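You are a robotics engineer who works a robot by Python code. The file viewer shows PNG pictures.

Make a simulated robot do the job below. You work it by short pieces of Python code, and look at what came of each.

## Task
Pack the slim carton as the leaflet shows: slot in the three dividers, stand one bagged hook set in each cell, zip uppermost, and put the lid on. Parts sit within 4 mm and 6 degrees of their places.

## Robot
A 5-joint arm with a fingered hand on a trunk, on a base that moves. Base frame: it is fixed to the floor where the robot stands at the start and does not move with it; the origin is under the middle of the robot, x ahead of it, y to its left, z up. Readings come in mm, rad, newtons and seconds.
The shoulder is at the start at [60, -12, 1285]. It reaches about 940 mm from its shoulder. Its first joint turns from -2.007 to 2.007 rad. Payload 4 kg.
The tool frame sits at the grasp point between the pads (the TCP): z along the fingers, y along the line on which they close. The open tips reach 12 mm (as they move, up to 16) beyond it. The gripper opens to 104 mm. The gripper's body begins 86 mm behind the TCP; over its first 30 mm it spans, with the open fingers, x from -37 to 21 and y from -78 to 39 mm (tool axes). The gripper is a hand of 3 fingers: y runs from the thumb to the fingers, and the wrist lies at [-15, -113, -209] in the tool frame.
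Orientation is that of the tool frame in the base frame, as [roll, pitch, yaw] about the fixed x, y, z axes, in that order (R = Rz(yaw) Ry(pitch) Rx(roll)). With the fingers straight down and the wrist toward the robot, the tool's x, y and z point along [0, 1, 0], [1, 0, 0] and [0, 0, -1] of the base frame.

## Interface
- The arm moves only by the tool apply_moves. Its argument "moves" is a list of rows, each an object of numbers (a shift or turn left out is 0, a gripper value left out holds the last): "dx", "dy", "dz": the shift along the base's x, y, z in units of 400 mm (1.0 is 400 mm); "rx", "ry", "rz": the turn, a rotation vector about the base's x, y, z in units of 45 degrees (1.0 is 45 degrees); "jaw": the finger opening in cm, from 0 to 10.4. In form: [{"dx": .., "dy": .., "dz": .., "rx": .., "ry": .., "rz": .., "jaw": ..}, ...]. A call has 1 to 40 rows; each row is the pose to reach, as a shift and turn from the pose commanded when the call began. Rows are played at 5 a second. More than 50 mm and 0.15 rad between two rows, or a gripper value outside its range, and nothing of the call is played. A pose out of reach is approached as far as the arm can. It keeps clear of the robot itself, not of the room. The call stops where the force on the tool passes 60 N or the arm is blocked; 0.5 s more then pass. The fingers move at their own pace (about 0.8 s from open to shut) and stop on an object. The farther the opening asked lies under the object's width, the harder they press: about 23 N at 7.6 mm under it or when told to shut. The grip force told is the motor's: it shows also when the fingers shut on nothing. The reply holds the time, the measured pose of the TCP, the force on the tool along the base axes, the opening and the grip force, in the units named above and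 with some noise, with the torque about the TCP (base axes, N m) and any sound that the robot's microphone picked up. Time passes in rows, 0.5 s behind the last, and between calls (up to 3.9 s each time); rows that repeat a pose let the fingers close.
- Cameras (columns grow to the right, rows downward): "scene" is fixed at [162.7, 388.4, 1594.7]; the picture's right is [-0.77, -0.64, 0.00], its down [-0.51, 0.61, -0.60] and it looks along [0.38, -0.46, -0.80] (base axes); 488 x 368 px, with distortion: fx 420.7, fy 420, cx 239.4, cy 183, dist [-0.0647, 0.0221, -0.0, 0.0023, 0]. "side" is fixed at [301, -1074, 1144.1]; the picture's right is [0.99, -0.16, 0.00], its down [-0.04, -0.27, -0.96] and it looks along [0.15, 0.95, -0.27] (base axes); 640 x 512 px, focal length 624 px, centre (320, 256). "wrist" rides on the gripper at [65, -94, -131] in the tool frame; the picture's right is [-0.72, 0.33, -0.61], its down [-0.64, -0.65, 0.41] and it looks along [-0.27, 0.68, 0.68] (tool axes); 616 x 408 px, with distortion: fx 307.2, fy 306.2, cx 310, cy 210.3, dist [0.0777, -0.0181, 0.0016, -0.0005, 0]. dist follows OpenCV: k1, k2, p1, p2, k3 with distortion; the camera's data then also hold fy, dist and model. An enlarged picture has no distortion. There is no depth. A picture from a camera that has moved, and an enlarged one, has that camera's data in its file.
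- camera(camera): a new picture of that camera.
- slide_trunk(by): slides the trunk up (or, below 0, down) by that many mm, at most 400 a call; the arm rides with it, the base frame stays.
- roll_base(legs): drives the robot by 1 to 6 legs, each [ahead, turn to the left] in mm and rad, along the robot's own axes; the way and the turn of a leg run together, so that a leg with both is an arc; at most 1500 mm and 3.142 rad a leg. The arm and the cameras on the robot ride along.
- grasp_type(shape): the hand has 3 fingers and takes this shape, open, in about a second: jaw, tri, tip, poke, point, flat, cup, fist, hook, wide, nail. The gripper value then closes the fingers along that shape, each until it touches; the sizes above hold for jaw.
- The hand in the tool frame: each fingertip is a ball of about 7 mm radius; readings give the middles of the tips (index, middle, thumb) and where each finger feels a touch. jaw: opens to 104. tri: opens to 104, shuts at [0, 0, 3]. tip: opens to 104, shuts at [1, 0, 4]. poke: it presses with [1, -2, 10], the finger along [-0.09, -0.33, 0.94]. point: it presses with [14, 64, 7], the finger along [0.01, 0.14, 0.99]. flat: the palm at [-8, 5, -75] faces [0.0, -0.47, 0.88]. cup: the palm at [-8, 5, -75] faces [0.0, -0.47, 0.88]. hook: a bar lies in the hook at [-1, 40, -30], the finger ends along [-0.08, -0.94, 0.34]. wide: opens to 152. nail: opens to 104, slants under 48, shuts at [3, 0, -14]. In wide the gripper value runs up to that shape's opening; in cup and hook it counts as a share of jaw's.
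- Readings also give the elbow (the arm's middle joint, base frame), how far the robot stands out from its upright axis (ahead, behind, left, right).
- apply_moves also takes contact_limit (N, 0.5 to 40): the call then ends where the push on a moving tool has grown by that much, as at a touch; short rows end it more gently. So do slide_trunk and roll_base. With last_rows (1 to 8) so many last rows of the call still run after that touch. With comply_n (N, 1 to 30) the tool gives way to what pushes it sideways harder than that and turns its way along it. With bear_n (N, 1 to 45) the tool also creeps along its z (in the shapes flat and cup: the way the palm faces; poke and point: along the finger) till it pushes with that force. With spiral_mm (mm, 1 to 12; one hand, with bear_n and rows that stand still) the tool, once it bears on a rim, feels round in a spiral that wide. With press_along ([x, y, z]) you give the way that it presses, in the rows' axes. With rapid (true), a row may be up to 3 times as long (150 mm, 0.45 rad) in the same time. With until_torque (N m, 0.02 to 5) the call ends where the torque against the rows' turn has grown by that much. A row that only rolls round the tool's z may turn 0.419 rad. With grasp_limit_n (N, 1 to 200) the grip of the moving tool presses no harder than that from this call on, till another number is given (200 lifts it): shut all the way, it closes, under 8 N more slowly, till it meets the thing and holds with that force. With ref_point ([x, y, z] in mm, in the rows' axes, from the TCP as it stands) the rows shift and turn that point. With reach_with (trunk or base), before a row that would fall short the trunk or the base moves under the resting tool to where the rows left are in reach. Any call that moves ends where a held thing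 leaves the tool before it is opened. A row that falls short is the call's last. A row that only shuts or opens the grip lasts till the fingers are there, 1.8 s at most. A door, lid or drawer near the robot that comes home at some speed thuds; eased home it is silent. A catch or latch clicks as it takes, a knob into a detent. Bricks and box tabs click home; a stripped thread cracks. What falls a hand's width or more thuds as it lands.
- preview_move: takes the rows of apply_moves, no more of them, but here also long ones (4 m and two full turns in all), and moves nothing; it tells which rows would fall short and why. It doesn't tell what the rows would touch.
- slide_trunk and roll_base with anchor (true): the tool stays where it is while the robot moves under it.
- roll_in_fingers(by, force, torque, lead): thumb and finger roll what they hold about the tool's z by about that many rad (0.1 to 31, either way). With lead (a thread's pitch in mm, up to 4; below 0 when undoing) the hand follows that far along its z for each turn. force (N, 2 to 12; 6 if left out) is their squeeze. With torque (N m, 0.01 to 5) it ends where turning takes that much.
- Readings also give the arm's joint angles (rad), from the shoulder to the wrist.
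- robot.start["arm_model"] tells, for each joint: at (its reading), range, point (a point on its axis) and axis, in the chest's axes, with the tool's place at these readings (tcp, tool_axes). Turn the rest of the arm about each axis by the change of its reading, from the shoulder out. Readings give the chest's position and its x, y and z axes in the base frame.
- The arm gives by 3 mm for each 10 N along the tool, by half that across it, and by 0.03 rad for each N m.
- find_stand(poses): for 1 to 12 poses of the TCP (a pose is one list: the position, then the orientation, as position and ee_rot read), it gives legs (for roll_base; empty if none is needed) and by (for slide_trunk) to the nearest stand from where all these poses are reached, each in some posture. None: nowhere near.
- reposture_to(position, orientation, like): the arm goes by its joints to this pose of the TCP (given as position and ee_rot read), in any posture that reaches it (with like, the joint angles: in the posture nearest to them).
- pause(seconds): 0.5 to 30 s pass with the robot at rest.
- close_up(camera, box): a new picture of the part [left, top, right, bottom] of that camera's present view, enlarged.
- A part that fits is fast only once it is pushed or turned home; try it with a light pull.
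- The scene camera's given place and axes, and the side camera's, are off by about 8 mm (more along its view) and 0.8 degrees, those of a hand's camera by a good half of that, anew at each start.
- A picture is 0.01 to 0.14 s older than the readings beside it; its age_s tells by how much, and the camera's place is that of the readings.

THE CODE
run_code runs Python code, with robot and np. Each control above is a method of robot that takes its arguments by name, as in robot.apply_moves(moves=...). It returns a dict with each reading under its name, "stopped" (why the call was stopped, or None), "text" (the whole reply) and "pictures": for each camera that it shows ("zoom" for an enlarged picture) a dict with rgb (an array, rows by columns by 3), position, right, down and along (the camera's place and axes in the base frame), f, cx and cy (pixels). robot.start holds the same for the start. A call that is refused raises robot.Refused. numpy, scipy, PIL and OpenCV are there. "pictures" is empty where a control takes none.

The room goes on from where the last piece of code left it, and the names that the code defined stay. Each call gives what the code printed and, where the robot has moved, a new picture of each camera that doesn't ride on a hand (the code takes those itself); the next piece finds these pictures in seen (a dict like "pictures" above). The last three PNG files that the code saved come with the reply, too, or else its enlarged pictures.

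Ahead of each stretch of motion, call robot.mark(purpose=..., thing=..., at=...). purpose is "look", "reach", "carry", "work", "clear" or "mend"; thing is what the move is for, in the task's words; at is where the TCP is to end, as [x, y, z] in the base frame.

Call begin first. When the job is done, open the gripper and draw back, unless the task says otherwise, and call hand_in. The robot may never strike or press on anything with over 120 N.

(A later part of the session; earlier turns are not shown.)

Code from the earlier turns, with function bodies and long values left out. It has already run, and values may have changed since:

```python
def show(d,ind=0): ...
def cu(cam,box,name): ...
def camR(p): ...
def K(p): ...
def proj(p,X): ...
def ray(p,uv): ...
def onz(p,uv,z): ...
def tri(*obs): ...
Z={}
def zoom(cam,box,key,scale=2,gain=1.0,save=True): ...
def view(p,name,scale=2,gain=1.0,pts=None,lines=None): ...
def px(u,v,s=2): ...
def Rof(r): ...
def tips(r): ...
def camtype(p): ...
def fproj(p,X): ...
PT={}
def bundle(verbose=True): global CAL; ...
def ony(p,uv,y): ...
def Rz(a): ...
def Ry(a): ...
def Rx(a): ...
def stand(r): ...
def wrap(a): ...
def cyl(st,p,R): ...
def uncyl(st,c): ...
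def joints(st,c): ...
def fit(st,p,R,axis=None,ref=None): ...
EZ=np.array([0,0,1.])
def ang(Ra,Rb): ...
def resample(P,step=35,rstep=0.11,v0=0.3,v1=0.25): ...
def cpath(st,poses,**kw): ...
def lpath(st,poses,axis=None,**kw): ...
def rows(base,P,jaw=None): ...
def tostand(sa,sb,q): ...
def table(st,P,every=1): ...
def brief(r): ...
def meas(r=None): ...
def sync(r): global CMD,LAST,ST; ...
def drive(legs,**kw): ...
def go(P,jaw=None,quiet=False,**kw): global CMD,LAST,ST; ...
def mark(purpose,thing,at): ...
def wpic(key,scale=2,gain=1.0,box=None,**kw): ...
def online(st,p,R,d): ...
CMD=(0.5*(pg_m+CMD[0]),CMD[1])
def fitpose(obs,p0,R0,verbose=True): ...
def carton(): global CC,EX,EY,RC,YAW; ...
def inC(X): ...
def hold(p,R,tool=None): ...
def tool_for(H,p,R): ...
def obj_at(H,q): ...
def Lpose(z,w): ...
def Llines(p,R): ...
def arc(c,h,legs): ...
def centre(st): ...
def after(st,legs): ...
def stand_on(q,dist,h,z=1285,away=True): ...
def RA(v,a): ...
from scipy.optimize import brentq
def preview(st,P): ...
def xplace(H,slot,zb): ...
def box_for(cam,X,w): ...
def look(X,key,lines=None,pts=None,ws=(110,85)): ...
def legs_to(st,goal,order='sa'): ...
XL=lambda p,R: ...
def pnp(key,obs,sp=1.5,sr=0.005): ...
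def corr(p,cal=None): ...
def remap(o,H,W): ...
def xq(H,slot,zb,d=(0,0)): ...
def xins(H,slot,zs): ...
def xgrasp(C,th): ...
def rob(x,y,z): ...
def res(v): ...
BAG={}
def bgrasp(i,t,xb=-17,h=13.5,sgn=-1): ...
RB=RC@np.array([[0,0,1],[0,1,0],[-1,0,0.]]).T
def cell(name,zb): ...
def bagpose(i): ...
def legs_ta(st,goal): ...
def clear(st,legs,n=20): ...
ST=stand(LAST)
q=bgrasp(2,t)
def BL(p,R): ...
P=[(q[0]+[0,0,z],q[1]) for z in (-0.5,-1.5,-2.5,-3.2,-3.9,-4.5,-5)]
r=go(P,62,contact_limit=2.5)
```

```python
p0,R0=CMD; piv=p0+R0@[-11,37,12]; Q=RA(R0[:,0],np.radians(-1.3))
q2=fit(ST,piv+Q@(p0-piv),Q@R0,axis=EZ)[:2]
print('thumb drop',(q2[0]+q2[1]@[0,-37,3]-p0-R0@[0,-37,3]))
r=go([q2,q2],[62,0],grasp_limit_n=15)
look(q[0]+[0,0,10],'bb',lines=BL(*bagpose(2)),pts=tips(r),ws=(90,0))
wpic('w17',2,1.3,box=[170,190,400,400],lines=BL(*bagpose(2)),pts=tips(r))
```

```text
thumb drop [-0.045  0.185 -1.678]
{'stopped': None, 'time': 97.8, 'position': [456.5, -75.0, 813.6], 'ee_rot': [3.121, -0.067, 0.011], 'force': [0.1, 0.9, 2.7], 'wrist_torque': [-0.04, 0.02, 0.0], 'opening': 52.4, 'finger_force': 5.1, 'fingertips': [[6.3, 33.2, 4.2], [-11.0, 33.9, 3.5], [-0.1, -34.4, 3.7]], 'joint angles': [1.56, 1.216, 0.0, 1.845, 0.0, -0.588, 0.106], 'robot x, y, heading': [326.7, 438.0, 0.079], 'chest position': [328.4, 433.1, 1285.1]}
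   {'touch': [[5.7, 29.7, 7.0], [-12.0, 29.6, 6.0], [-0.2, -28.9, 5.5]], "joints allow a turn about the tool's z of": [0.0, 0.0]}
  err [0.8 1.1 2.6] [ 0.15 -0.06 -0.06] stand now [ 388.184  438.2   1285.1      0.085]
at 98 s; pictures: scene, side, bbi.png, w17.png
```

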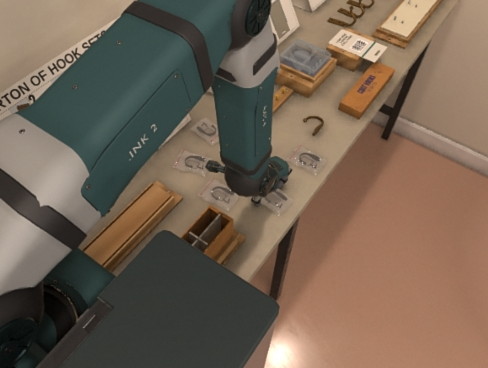

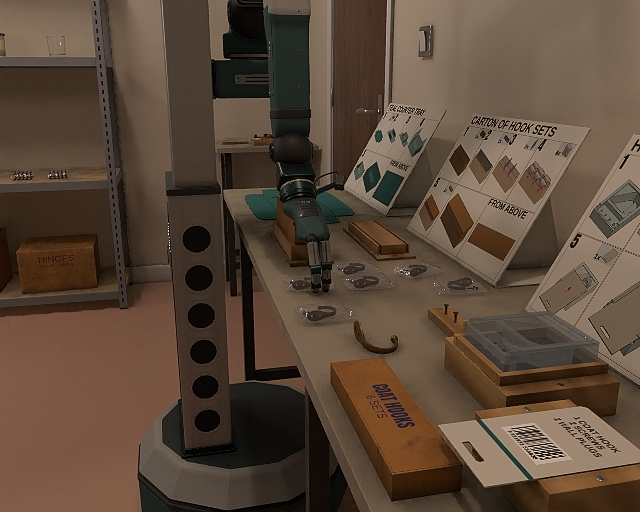

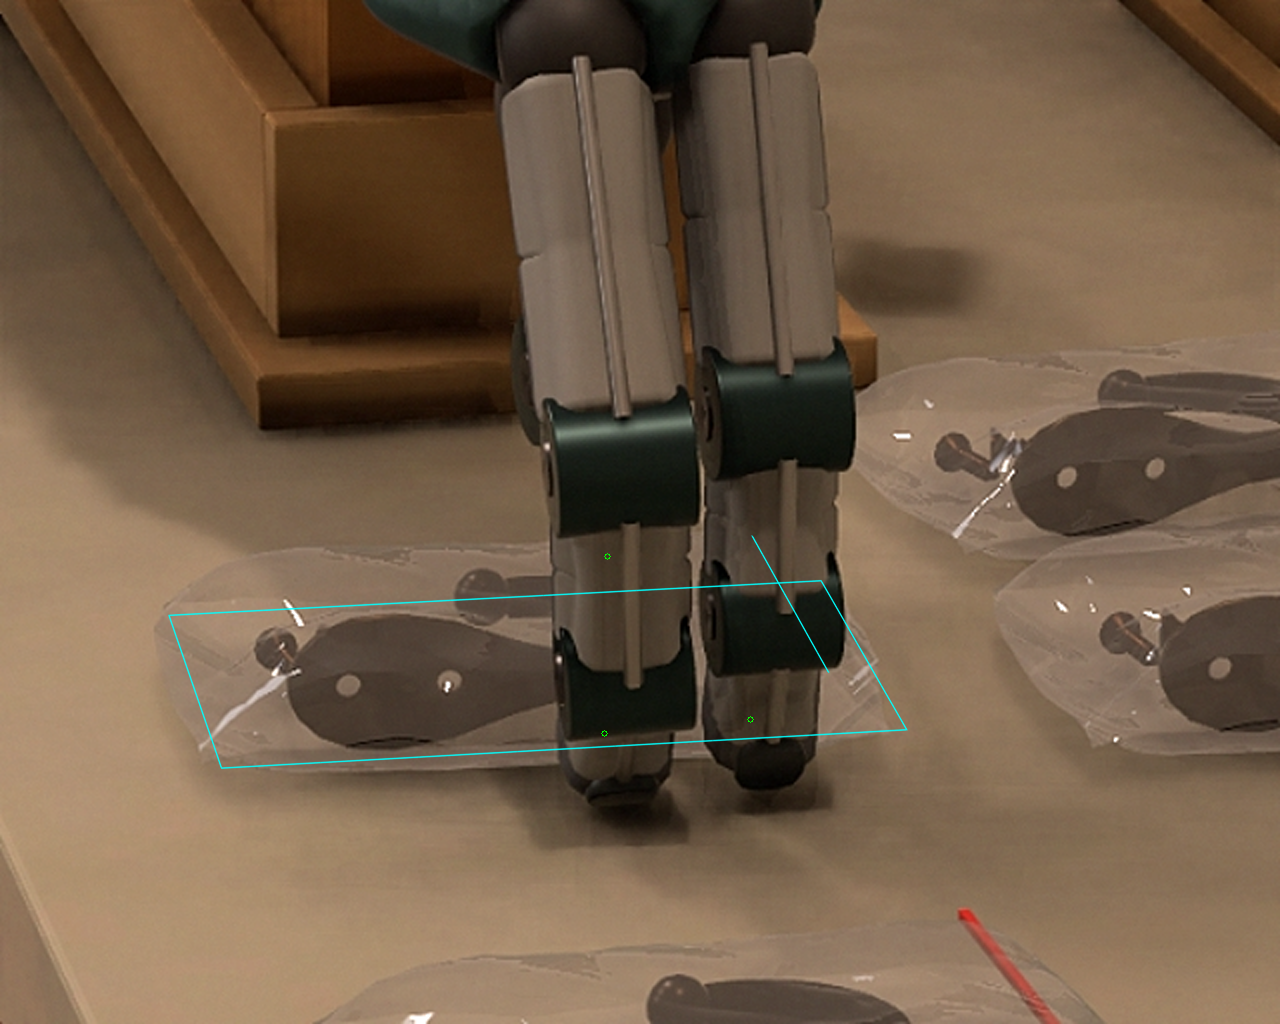

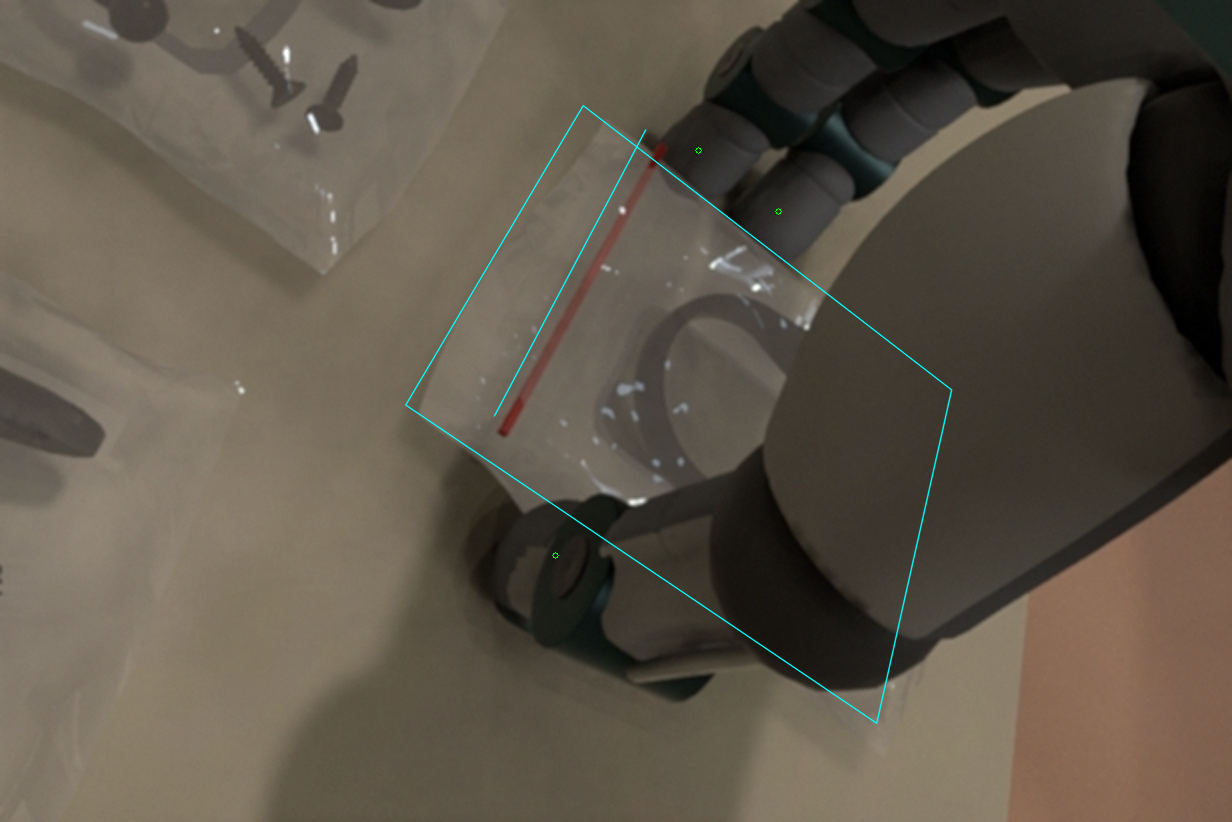

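```python
Hb=hold(*bagpose(2),meas())
mark('carry','first bagged hook set',tool_for(Hb,cell('fM',-25),RB)[0])
p0,R0=CMD
r=go([(p0+[0,0,z],R0) for z in (3,8,15,22)],0)
look(q[0]+[-10,0,15],'bb',lines=BL(*obj_at(Hb,meas())),pts=tips(r),ws=(90,0))
wpic('w18',2,1.3,box=[170,190,400,400],lines=BL(*obj_at(Hb,meas())),pts=tips(r))
```

```text
{'stopped': 'stopped in row 4: the held thing left the tool; the commanded pose is now the measured one', 'time': 99.4, 'position': [455.6, -74.5, 834.2], 'ee_rot': [3.121, -0.067, 0.011], 'force': [0.4, 0.2, -0.3], 'wrist_torque': [-0.02, 0.0, 0.0], 'opening': 30.2, 'finger_force': 0.1, 'fingertips': [[6.1, 20.9, 3.8], [-10.9, 22.3, 4.5], [-0.4, -21.8, 3.0]], 'joint angles': [1.56, 1.154, 0.0, 1.89, 0.0, -0.572, 0.106], 'robot x, y, heading': [326.7, 438.0, 0.079], 'chest position': [328.5, 432.7, 1285.1]}
   {"joints allow a turn about the tool's z of": [0.0, 0.0], 'stopped in row 4': 'the held thing left the tool; the commanded pose is now the measured one'}
  err [-0.1  1.6  1.2] [ 0.15 -0.06 -0.06] stand now [ 388.284  437.8   1285.1      0.085]
at 100 s; pictures: scene, side, bbi.png, w18.png
```

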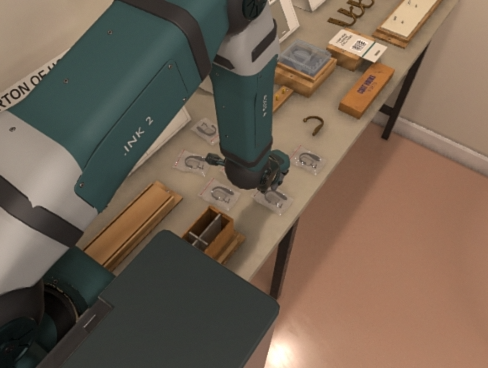

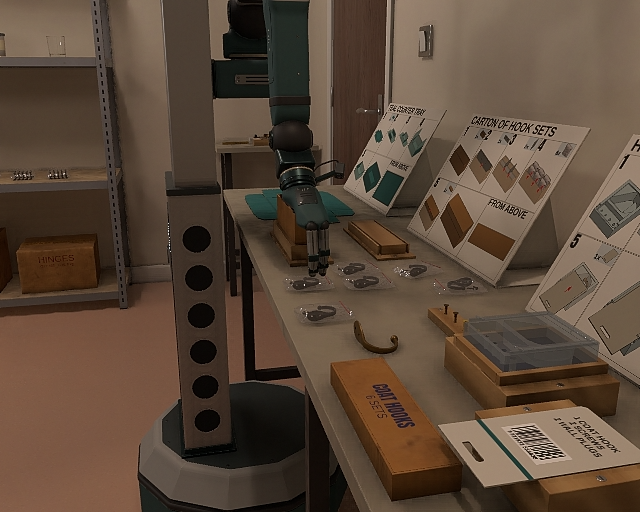

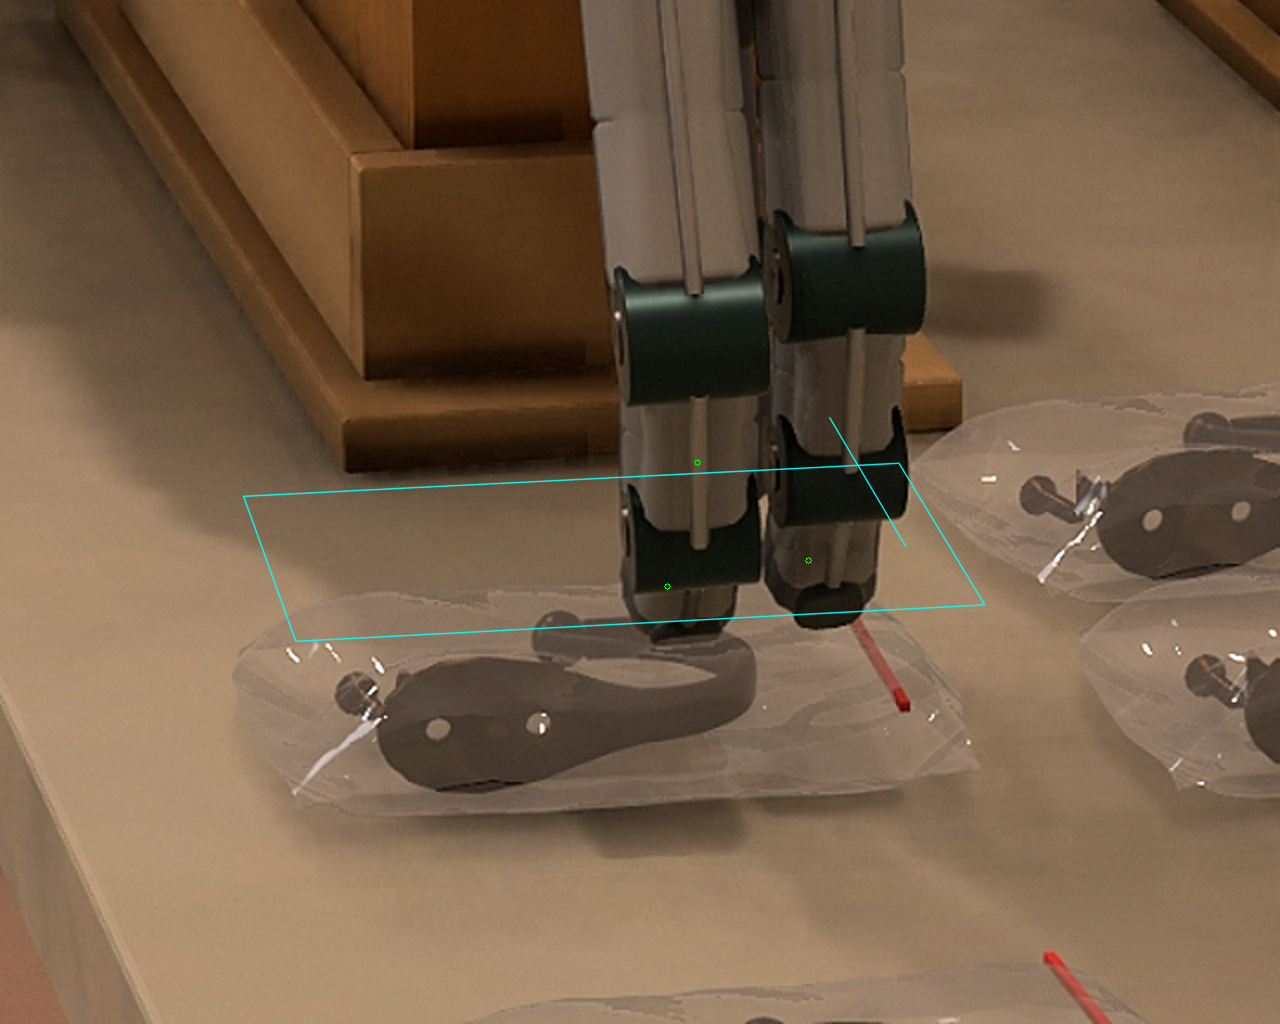

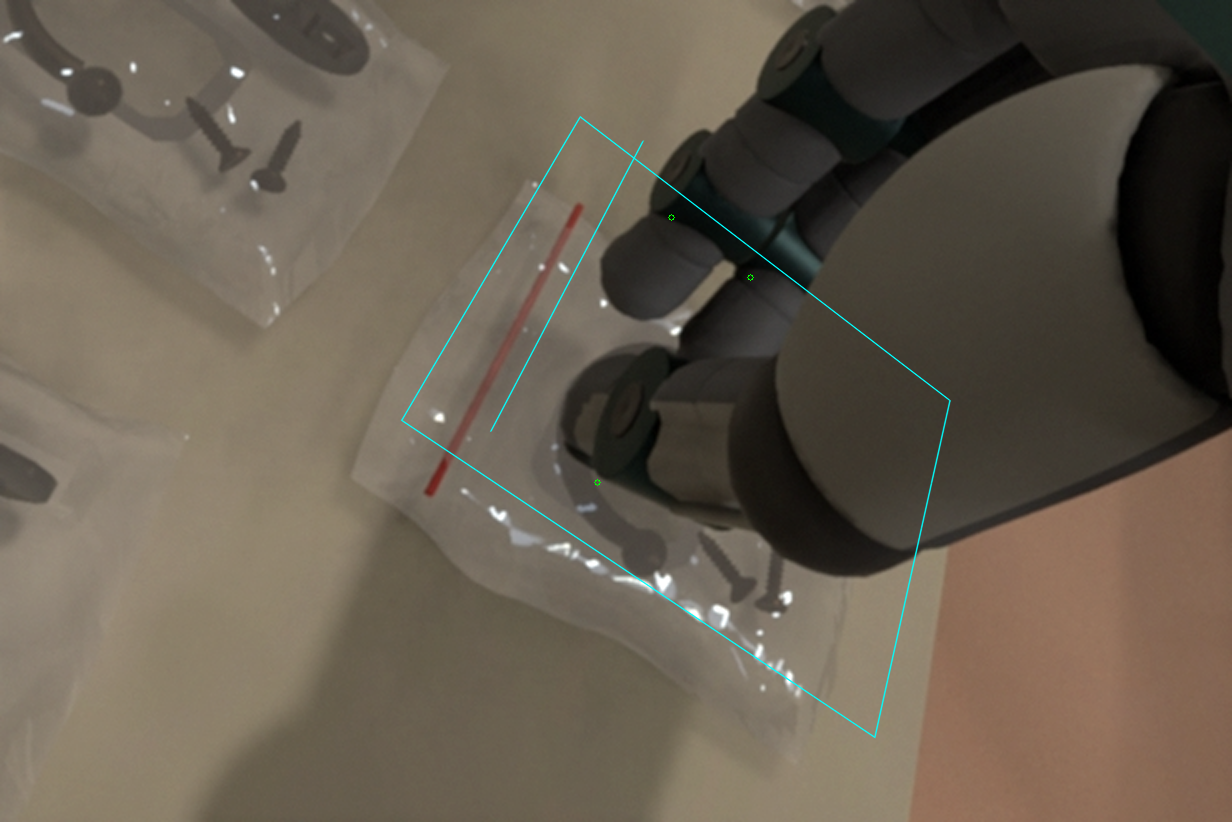

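```python
mark('mend','first bagged hook set',q[0]-[0,0,10])
keep=CMD
r=robot.grasp_type(shape='nail');LAST=r;brief(r)
r=go([CMD],64,grasp_limit_n=200)
look(CMD[0]+[0,0,10],'bb',pts=tips(r),ws=(100,70))
wpic('w18',2,1.4,box=[170,170,420,400],pts=tips(r))
```

```text
{'stopped': None, 'time': 101.2, 'position': [455.6, -74.5, 834.1], 'ee_rot': [3.121, -0.067, 0.011], 'force': [0.3, -0.1, 0.2], 'wrist_torque': [-0.02, 0.01, -0.01], 'opening': 98.3, 'finger_force': 0.0, 'fingertips': [[1.2, 56.1, 3.3], [-9.1, -4.2, -45.9], [-0.5, -57.5, 2.1]], 'joint angles': [1.56, 1.154, 0.0, 1.89, 0.0, -0.572, 0.106], 'robot x, y, heading': [326.7, 438.0, 0.079], 'chest position': [328.5, 432.6, 1285.1]}
{'stopped': None, 'time': 103.2, 'position': [456.3, -73.9, 834.3], 'ee_rot': [3.121, -0.067, 0.011], 'force': [0.1, 0.7, 0.3], 'wrist_torque': [0.0, -0.03, 0.02], 'opening': 63.8, 'finger_force': 0.1, 'fingertips': [[-0.4, 39.6, -2.9], [-9.2, -4.1, -47.9], [-0.5, -39.6, -3.3]], 'joint angles': [1.56, 1.154, 0.0, 1.892, 0.0, -0.574, 0.106], 'robot x, y, heading': [326.7, 438.0, 0.079], 'chest position': [328.5, 432.6, 1285.1]}
   {'mean force': [0.27, -0.11, -0.07], "joints allow a turn about the tool's z of": [0.0, 0.0]}
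  err [0.7 0.6 0.1] [0. 0. 0.] stand now [ 388.284  437.7   1285.1      0.085]
at 103 s; pictures: scene, side, bbi.png, bbc.png, w18.png
```

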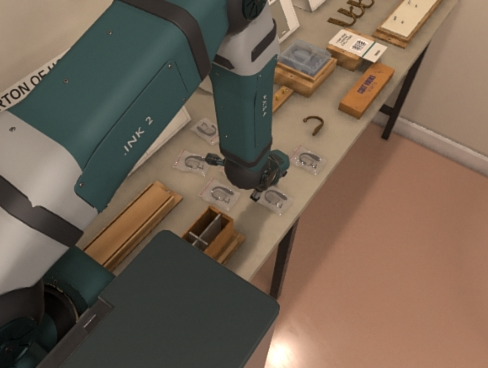

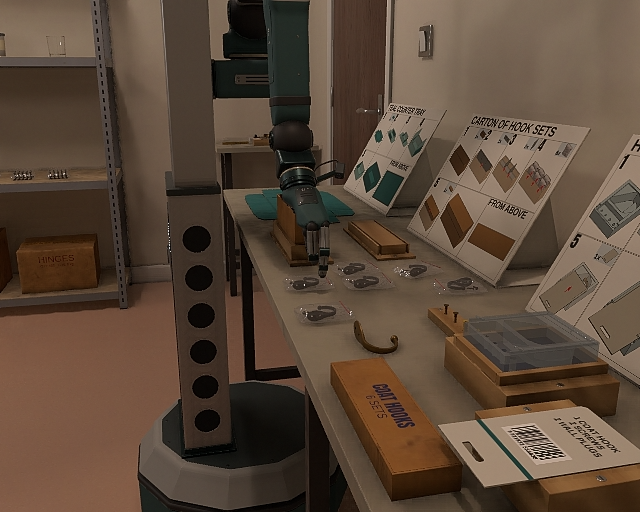

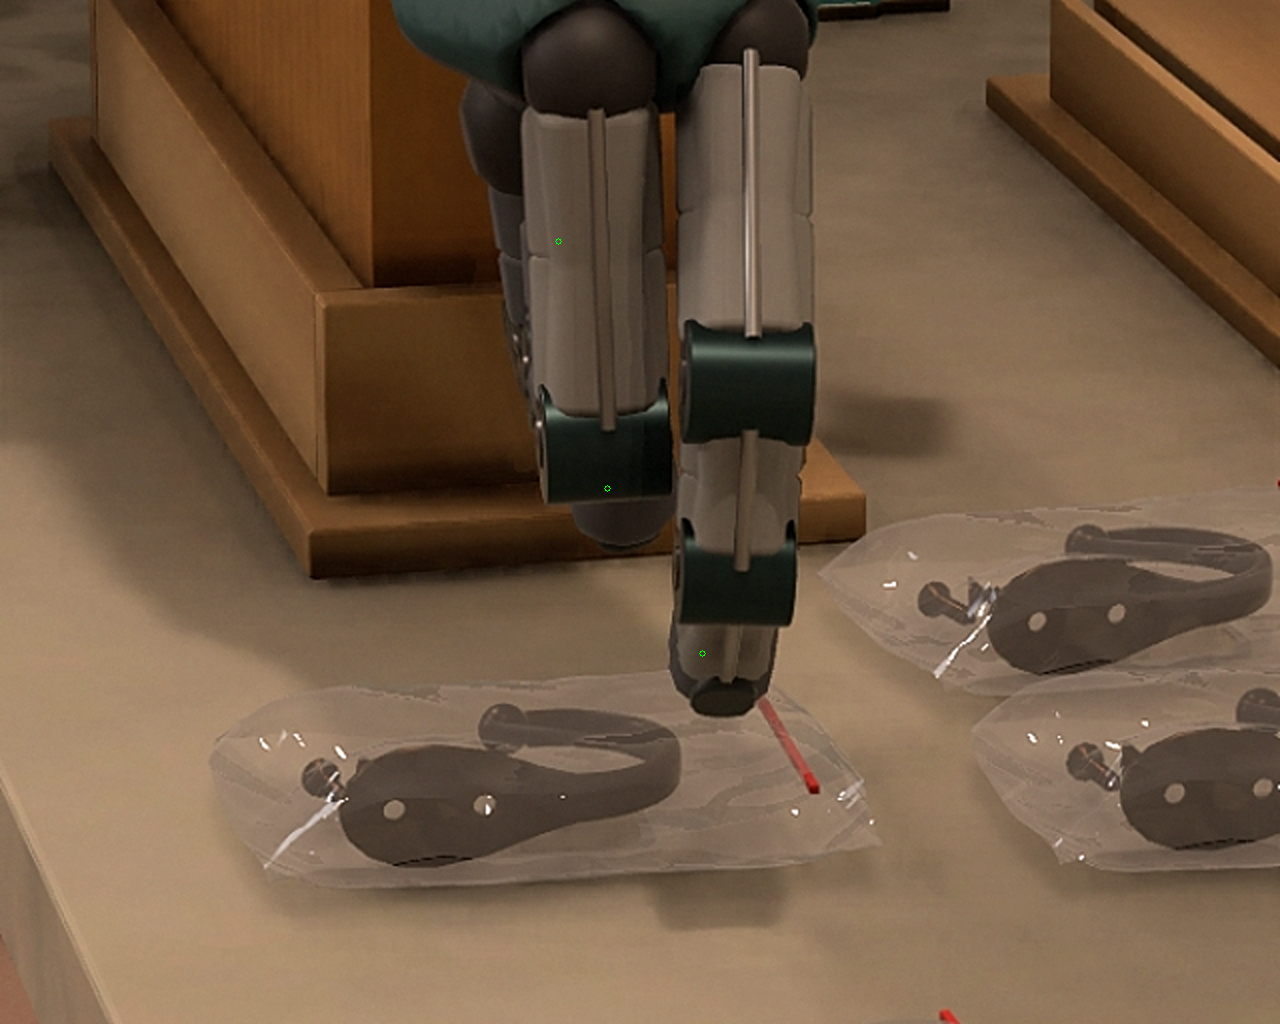

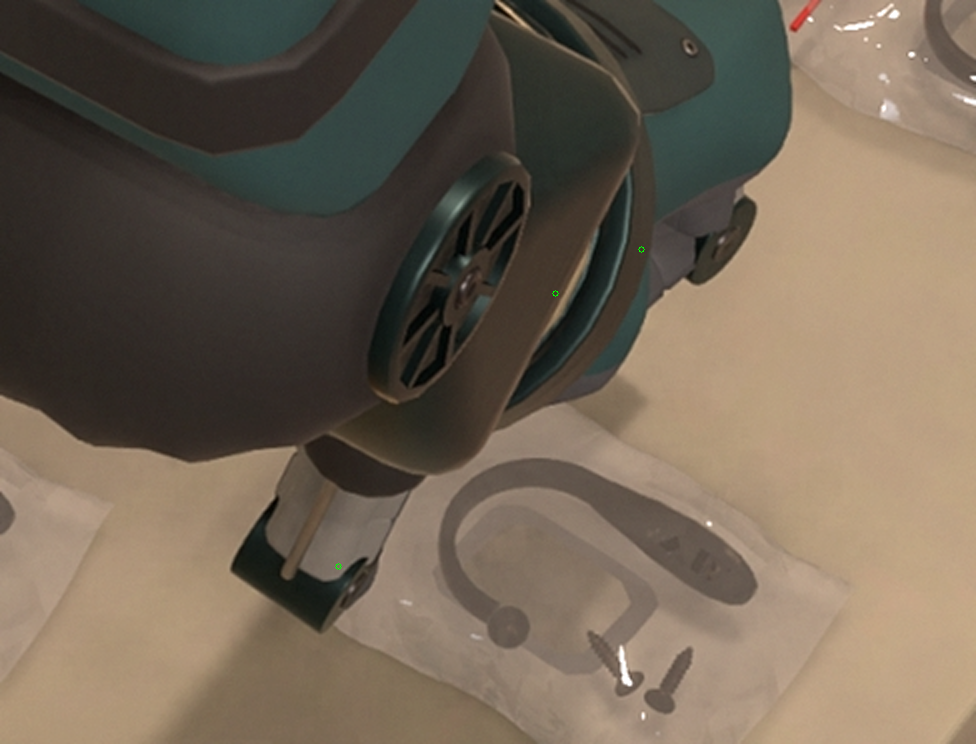

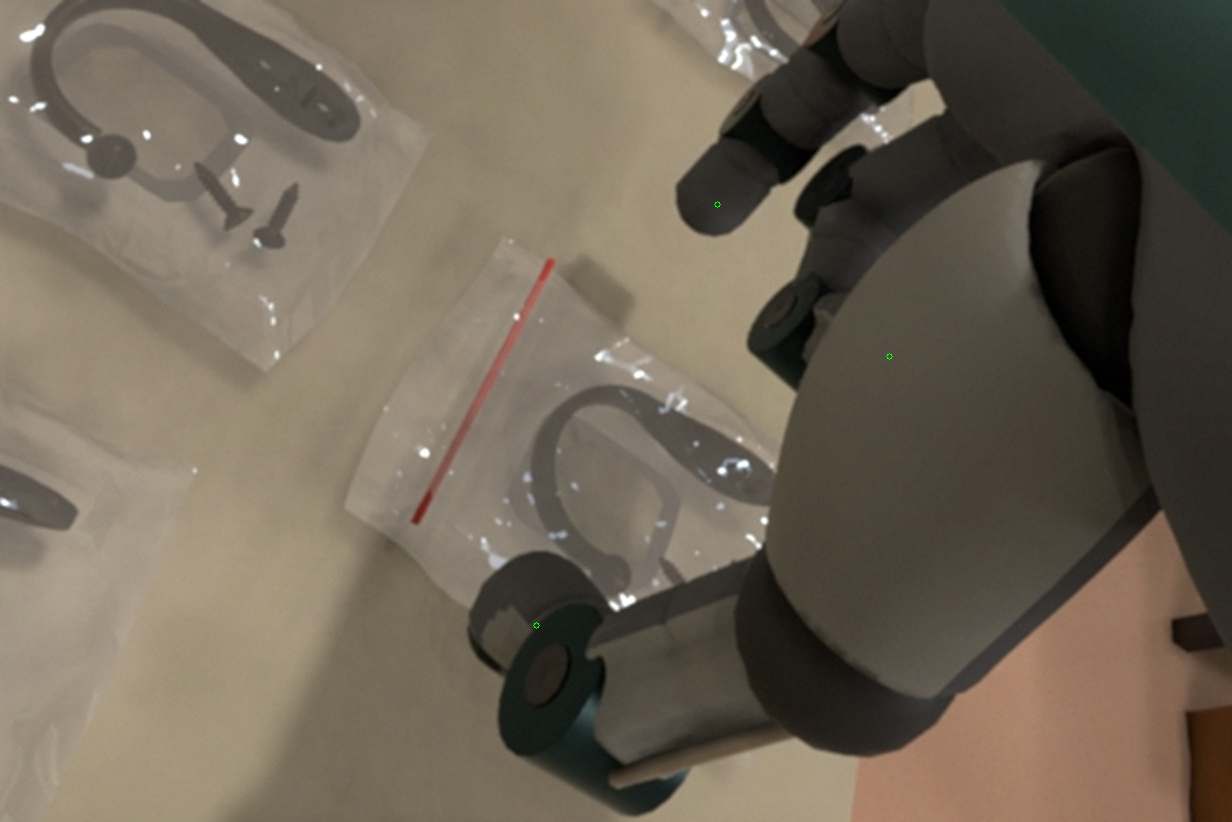

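```python
BAGPT={'zp':(72,26.5,2.95),'zm':(72,-26.5,2.95),'ball':(37.3,15.6,0),'h1':(20.0,-19,0),'h2':(32,-19,0)}
c=corr(Z['bbc']);print('ball',onz(c,px(508,626),810.7),PT['b2_ball'])
print('zm side',onz(corr(Z['bbi']),px(813,788),813.7),PT['b2_zm'],'ball',tri((c,px(508,626)),(corr(Z['bbi']),px(502,728))))
print('corner',onz(c,px(849,583),806.6),BAG[2][0]+BAG[2][1]@[-72.1,-27.9,5.2])
c=corr(Z['w18']);zp,zm=onz(c,px(416,521),813.7),onz(c,px(550,261),813.7);print(zp,zm,PT['b2_zp'],PT['b2_zm'], 'b3 corner',onz(c,px(268,372),806.6),BAG[3][0]+BAG[3][1]@[-72.2,28.5,5.2])
```

```text
ball [437.581 -57.418 810.7  ] [438.543 -59.986 810.772]
zm side [473.07  -98.261 813.7  ] [ 473.692 -101.886  813.689] ball (array([437.468, -57.46 , 810.576]), array([0.148, 0.148]))
corner [ 402.378 -101.945  806.6  ] [ 401.61  -104.047  806.6  ]
[470.048 -46.381 813.7  ] [471.616 -99.343 813.7  ] [473.165 -48.974 813.695] [ 473.692 -101.886  813.689] b3 corner [500.062 -55.636 806.6  ] [502.132 -55.115 806.6  ]
at 103 s; pictures: none, as the robot has not moved
```

```python
o,B=BAG[2]; BAG[2]=(o+[-0.8,2.8,0],Rz(np.radians(1.1))@B)
def ngrasp(i,t,xb=-27,h=0,sgn=-1):
    "nail pinch: point under the middle between the tips at xb; h = TCP height over z 800"
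    o,B=BAG[i]; y=np.array([0,sgn,0.]); z=np.array([np.sin(t),0,-np.cos(t)]); R=B@np.array([np.cross(y,z),y,z]).T
    p=o+B@[xb,0,0]+(R[:,2]*5*[1,1,0]); p[2]=800+h; return p,R
ST=stand(LAST)
t=brentq(lambda t:cyl(ST,*ngrasp(2,t))[1],-.4,.6); q=ngrasp(2,t); print(np.degrees(t),q[0])
P=lpath(ST,[CMD,(q[0]+[0,0,22],q[1]),(q[0]+[0,0,12],q[1])],step=8)
P+=[(q[0]+[0,0,z],q[1]) for z in (9,7,5.5,4,2.5,1,-0.5,-2,-3.5,-5,-6.5)]
r=go(P,60,contact_limit=3)
look(CMD[0]+[0,0,10],'bb',pts=tips(r),ws=(70,0))
wpic('w18',2,1.4,box=[230,190,400,360],pts=tips(r))
```

```text
2.1393328021336204 [445.827 -73.412 800.   ]
{'stopped': "stopped in row 13: the force on the tool changed by as much as was asked; the commanded pose now lies on the row's line, as far along as the tool got", 'time': 106.3, 'position': [447.9, -72.3, 803.6], 'ee_rot': [-3.141, -0.037, 0.031], 'force': [-0.1, -0.4, 0.0], 'wrist_torque': [0.02, -0.02, -0.03], 'opening': 59.5, 'finger_force': 0.1, 'fingertips': [[-0.2, 37.7, -5.3], [-9.2, -4.1, -47.9], [0.0, -38.3, -6.6]], 'joint angles': [1.574, 1.234, 0.0, 1.824, 0.0, -0.564, 0.065], 'robot x, y, heading': [326.7, 438.0, 0.079], 'chest position': [328.5, 432.8, 1285.0]}
   {'touch': [None, None, [-4.4, -37.1, 4.4]], "joints allow a turn about the tool's z of": [0.0, 0.0], 'stopped in row 13': "the force on the tool changed by as much as was asked; the commanded pose now lies on the row's line, as far along as the tool got"}
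  err [ 2.1  1.1 10.1] [0.03 0.02 0.11] stand now [ 388.284  437.9   1285.       0.085]
at 106 s; pictures: scene, side, bbi.png, w18.png
```

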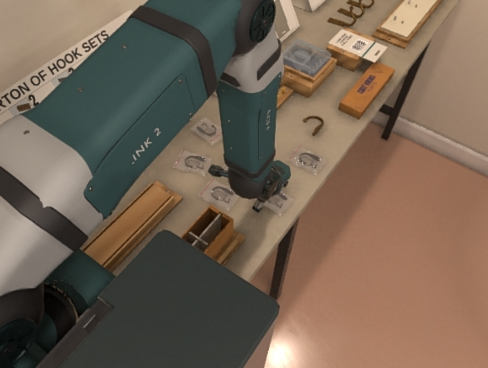

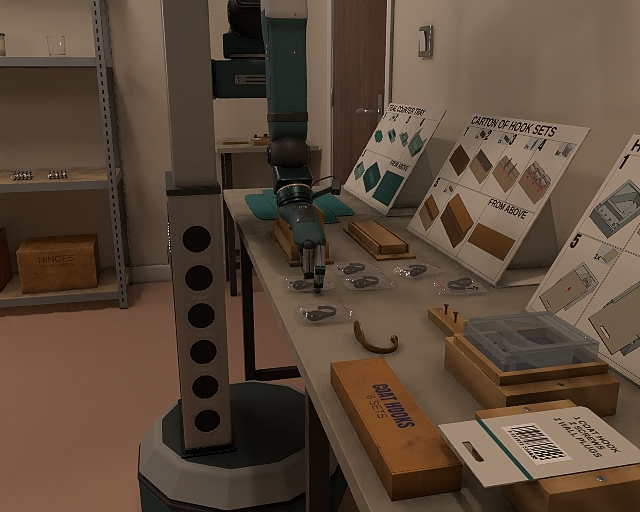

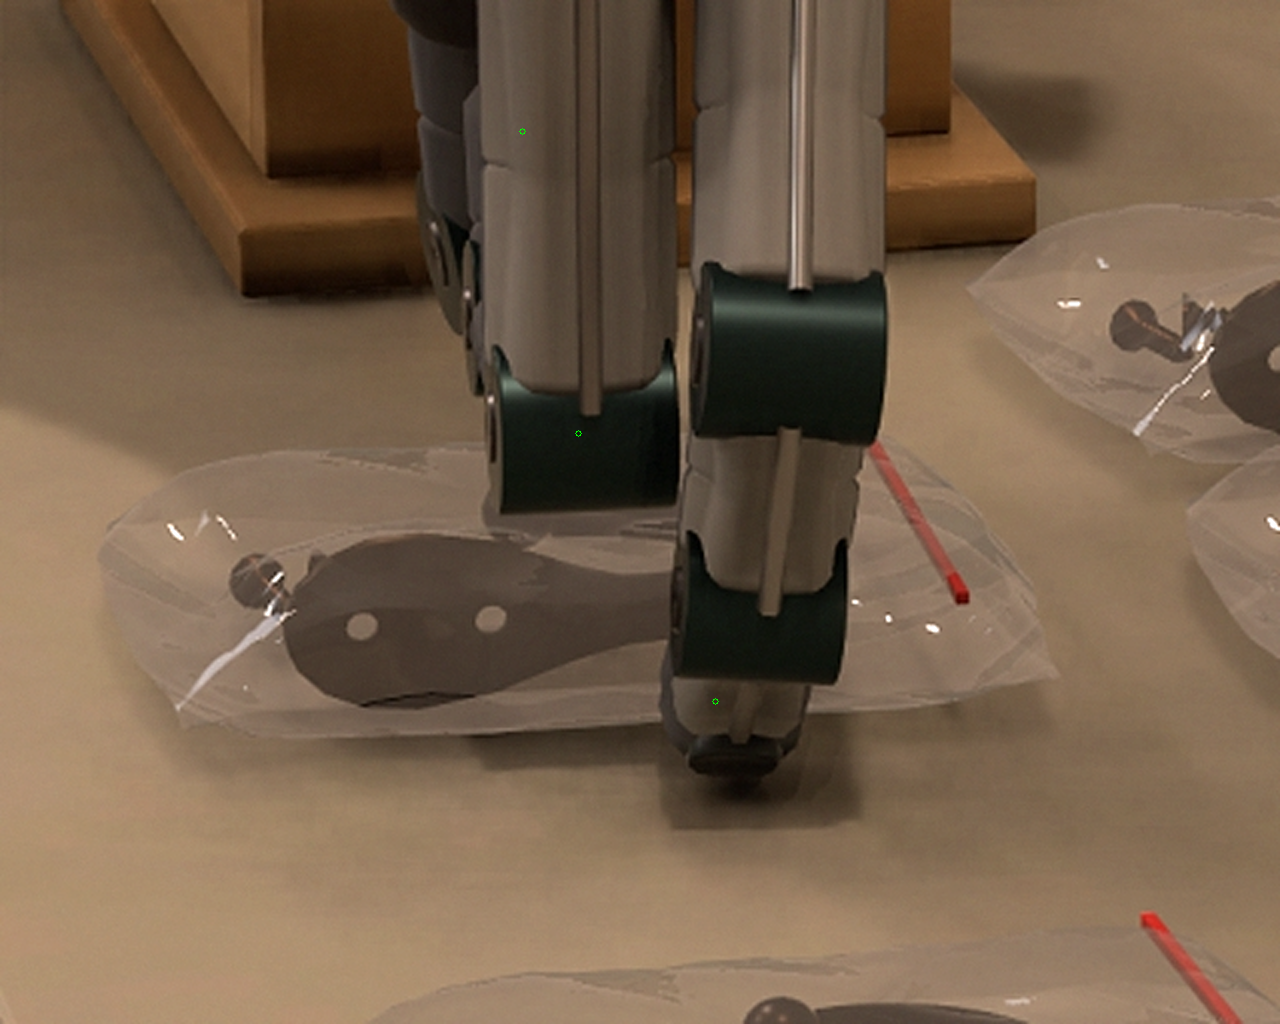

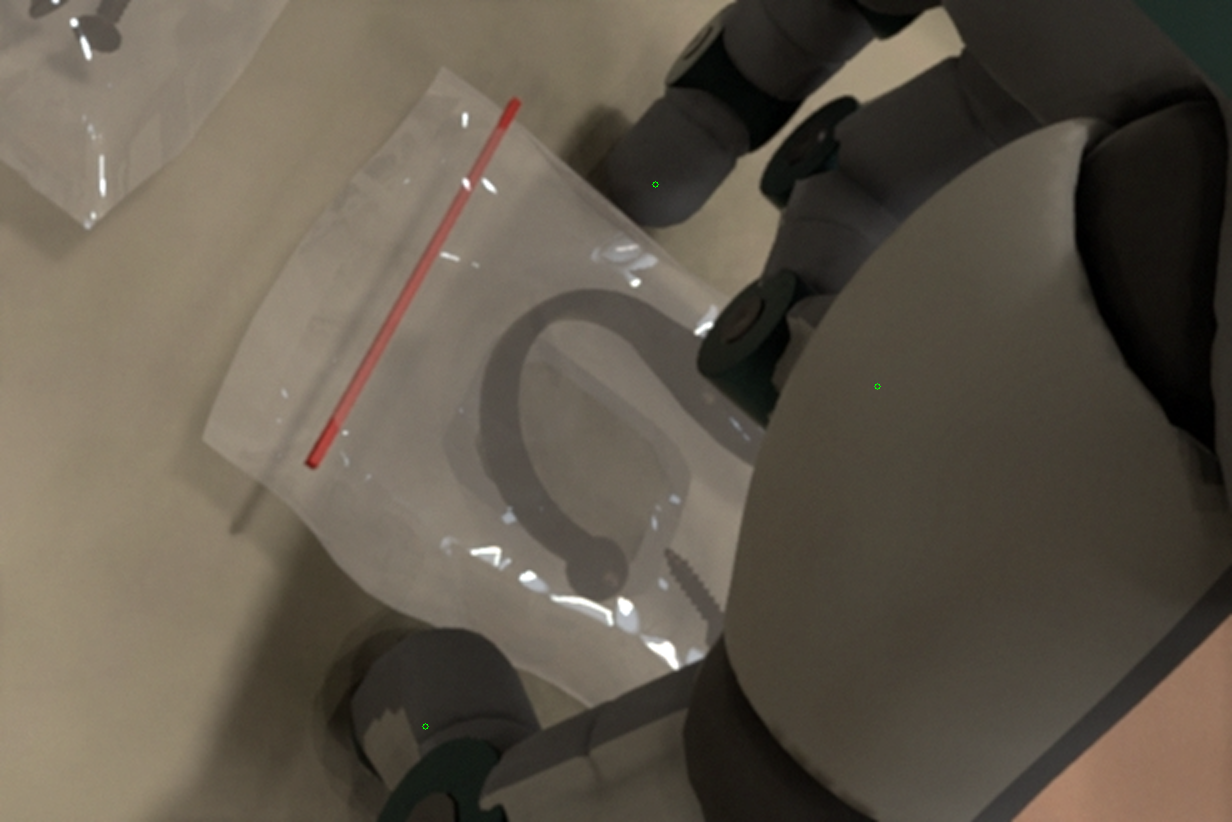

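```python
p0,R0=CMD
# lower the index side by a degree so that both nails lie on the table
piv=p0+R0@[0,-37,4];Q=RA(R0[:,0],np.radians(1.0));p1,R1=fit(ST,piv+Q@(p0-piv),Q@R0,axis=EZ)[:2]
r=go([(p1+[0,0,z],R1) for z in (-1,-2.2,-3.4,-4.6)],[56.5,56.5,53,53])
wpic('w18',2,1.4,box=[230,190,400,360],pts=tips(r))
look(CMD[0]+[0,0,10],'bb',pts=tips(r),ws=(70,0))
```

```text
{'stopped': None, 'time': 107.2, 'position': [446.9, -72.9, 801.3], 'ee_rot': [-3.132, -0.037, 0.03], 'force': [1.0, 0.1, 8.1], 'wrist_torque': [0.02, 0.01, -0.02], 'opening': 57.7, 'finger_force': 5.1, 'fingertips': [[-0.1, 33.4, -6.9], [-8.6, -4.2, -52.1], [-0.2, -35.1, -7.6]], 'joint angles': [1.574, 1.239, 0.0, 1.81, 0.0, -0.545, 0.065], 'robot x, y, heading': [326.7, 438.0, 0.079], 'chest position': [329.2, 433.9, 1285.9]}
   {'touch': [[1.8, 29.4, -1.5], None, [-0.7, -30.7, -1.9]], "joints allow a turn about the tool's z of": [0.0, 0.0]}
  err [-1.  -0.5  2.9] [-0.48 -0.01 -0.13] stand now [ 388.984  439.    1285.9      0.085]
at 107 s; pictures: scene, side, w18.png, bbi.png
```

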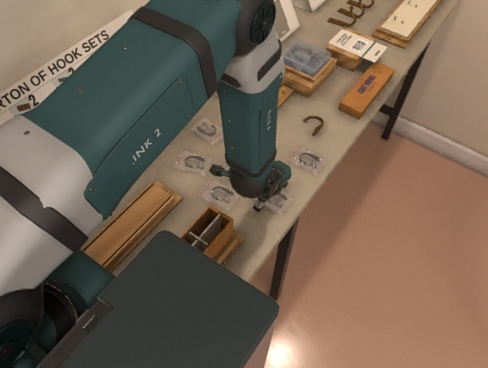

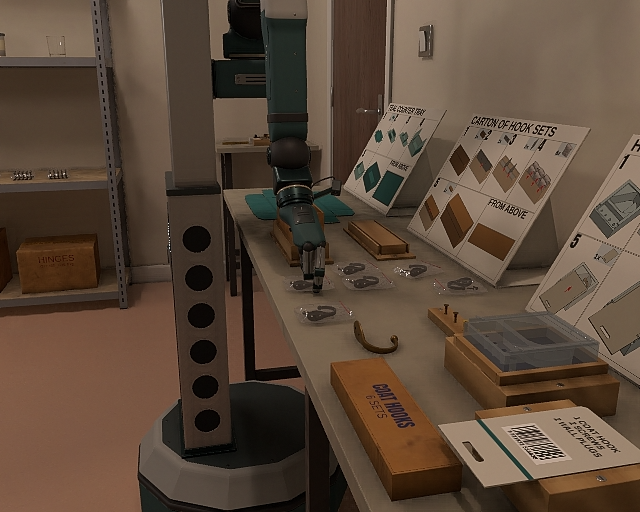

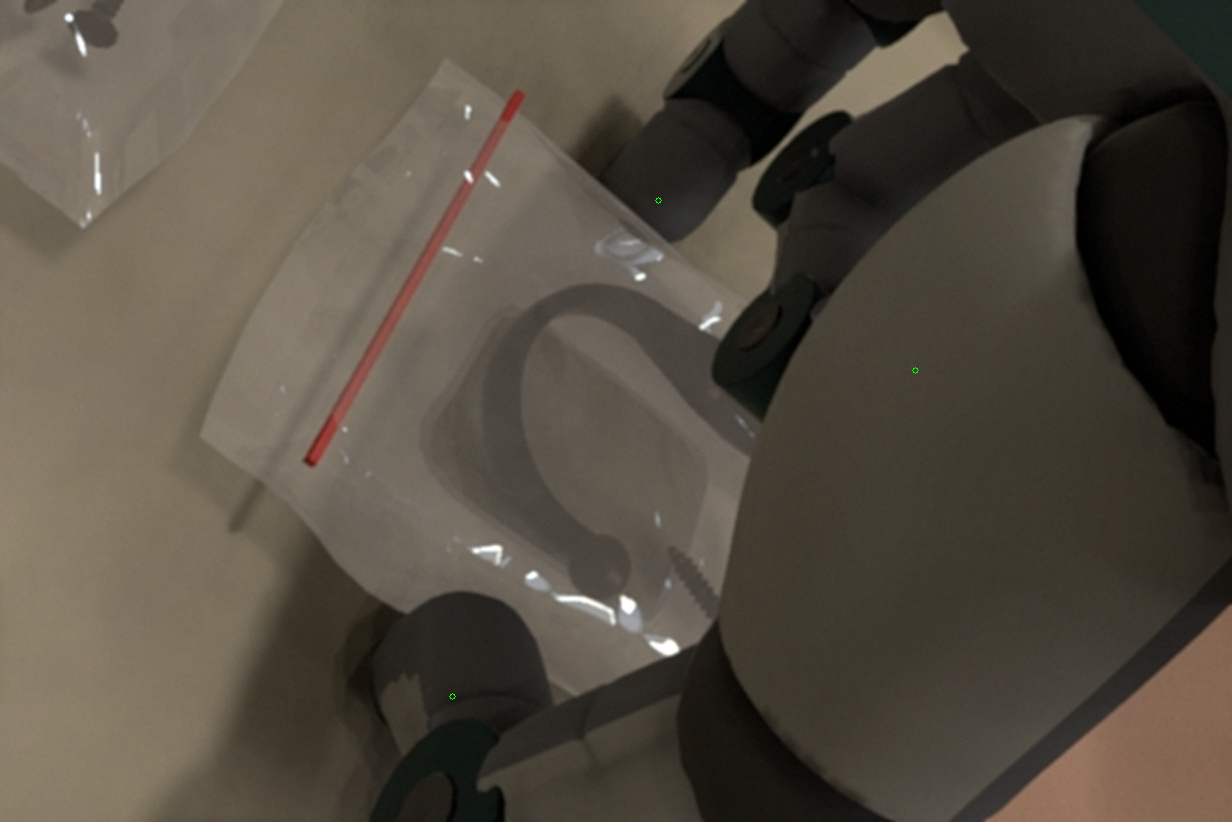

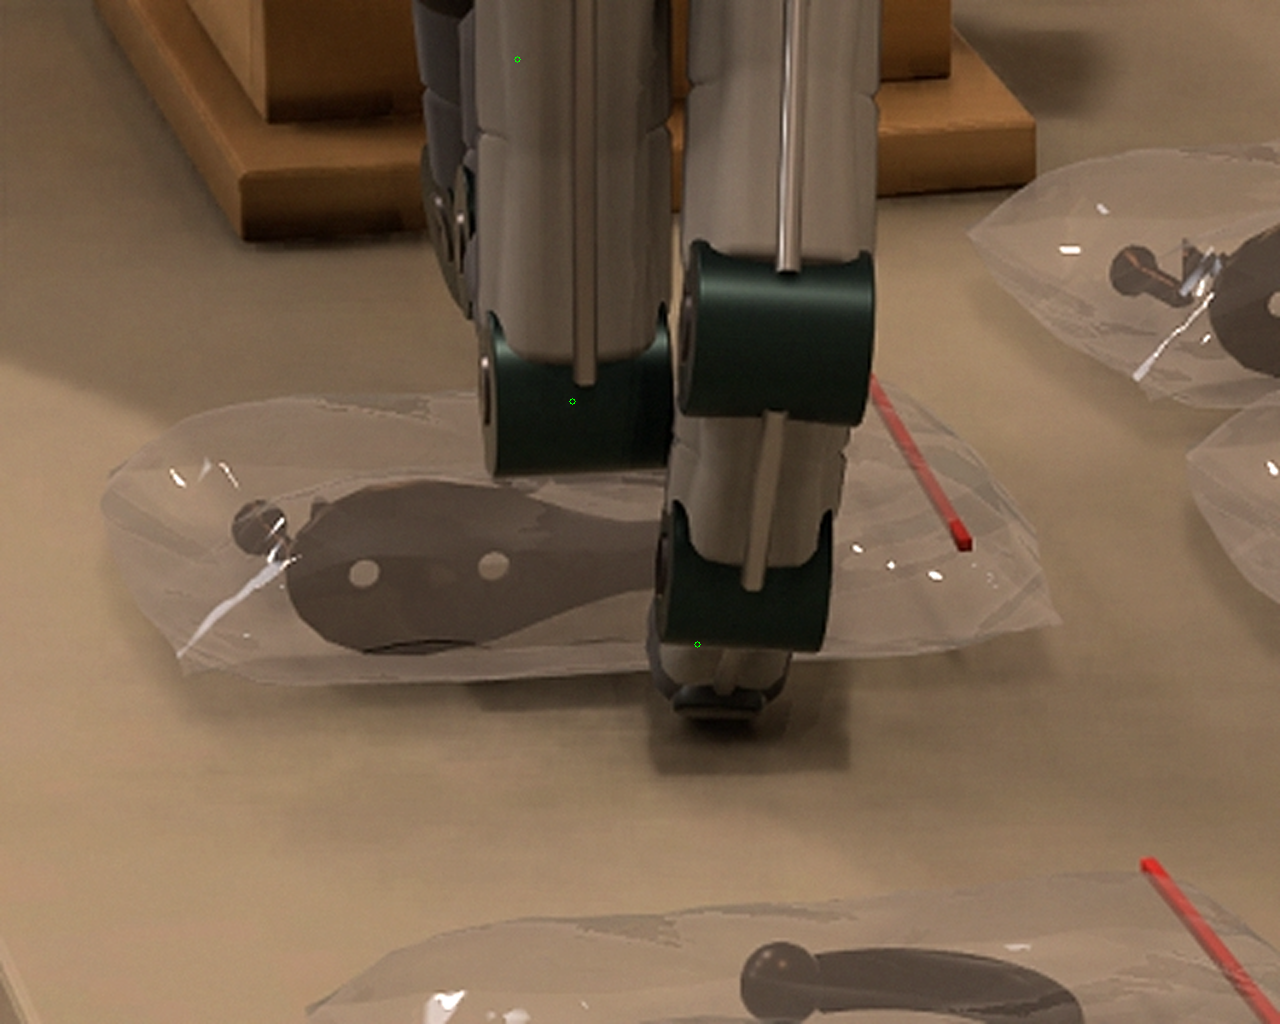

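```python
r=go([CMD],0,grasp_limit_n=12)
wpic('w18',2,1.6,box=[230,190,400,360],pts=tips(r))
look(CMD[0]+[0,0,10],'bb',pts=tips(r),ws=(70,0))
```

```text
{'stopped': None, 'time': 107.7, 'position': [447.0, -72.9, 801.3], 'ee_rot': [-3.13, -0.037, 0.03], 'force': [-0.2, 1.3, 8.7], 'wrist_torque': [0.04, 0.02, 0.0], 'opening': 57.1, 'finger_force': 4.8, 'fingertips': [[-0.1, 33.4, -6.9], [-9.1, -4.4, -52.8], [-0.2, -35.1, -7.6]], 'joint angles': [1.574, 1.239, 0.0, 1.81, 0.0, -0.543, 0.065], 'robot x, y, heading': [326.7, 438.0, 0.079], 'chest position': [329.2, 433.9, 1285.8]}
   {'mean force': [0.29, 0.73, 7.92], 'touch': [[2.2, 29.5, -1.2], None, [-1.4, -30.9, -2.6]], "joints allow a turn about the tool's z of": [0.0, 0.0]}
  err [-0.9 -0.5  2.9] [-0.37 -0.01 -0.12] stand now [ 388.984  439.006 1285.806    0.085]
at 108 s; pictures: scene, side, w18.png, bbi.png
```

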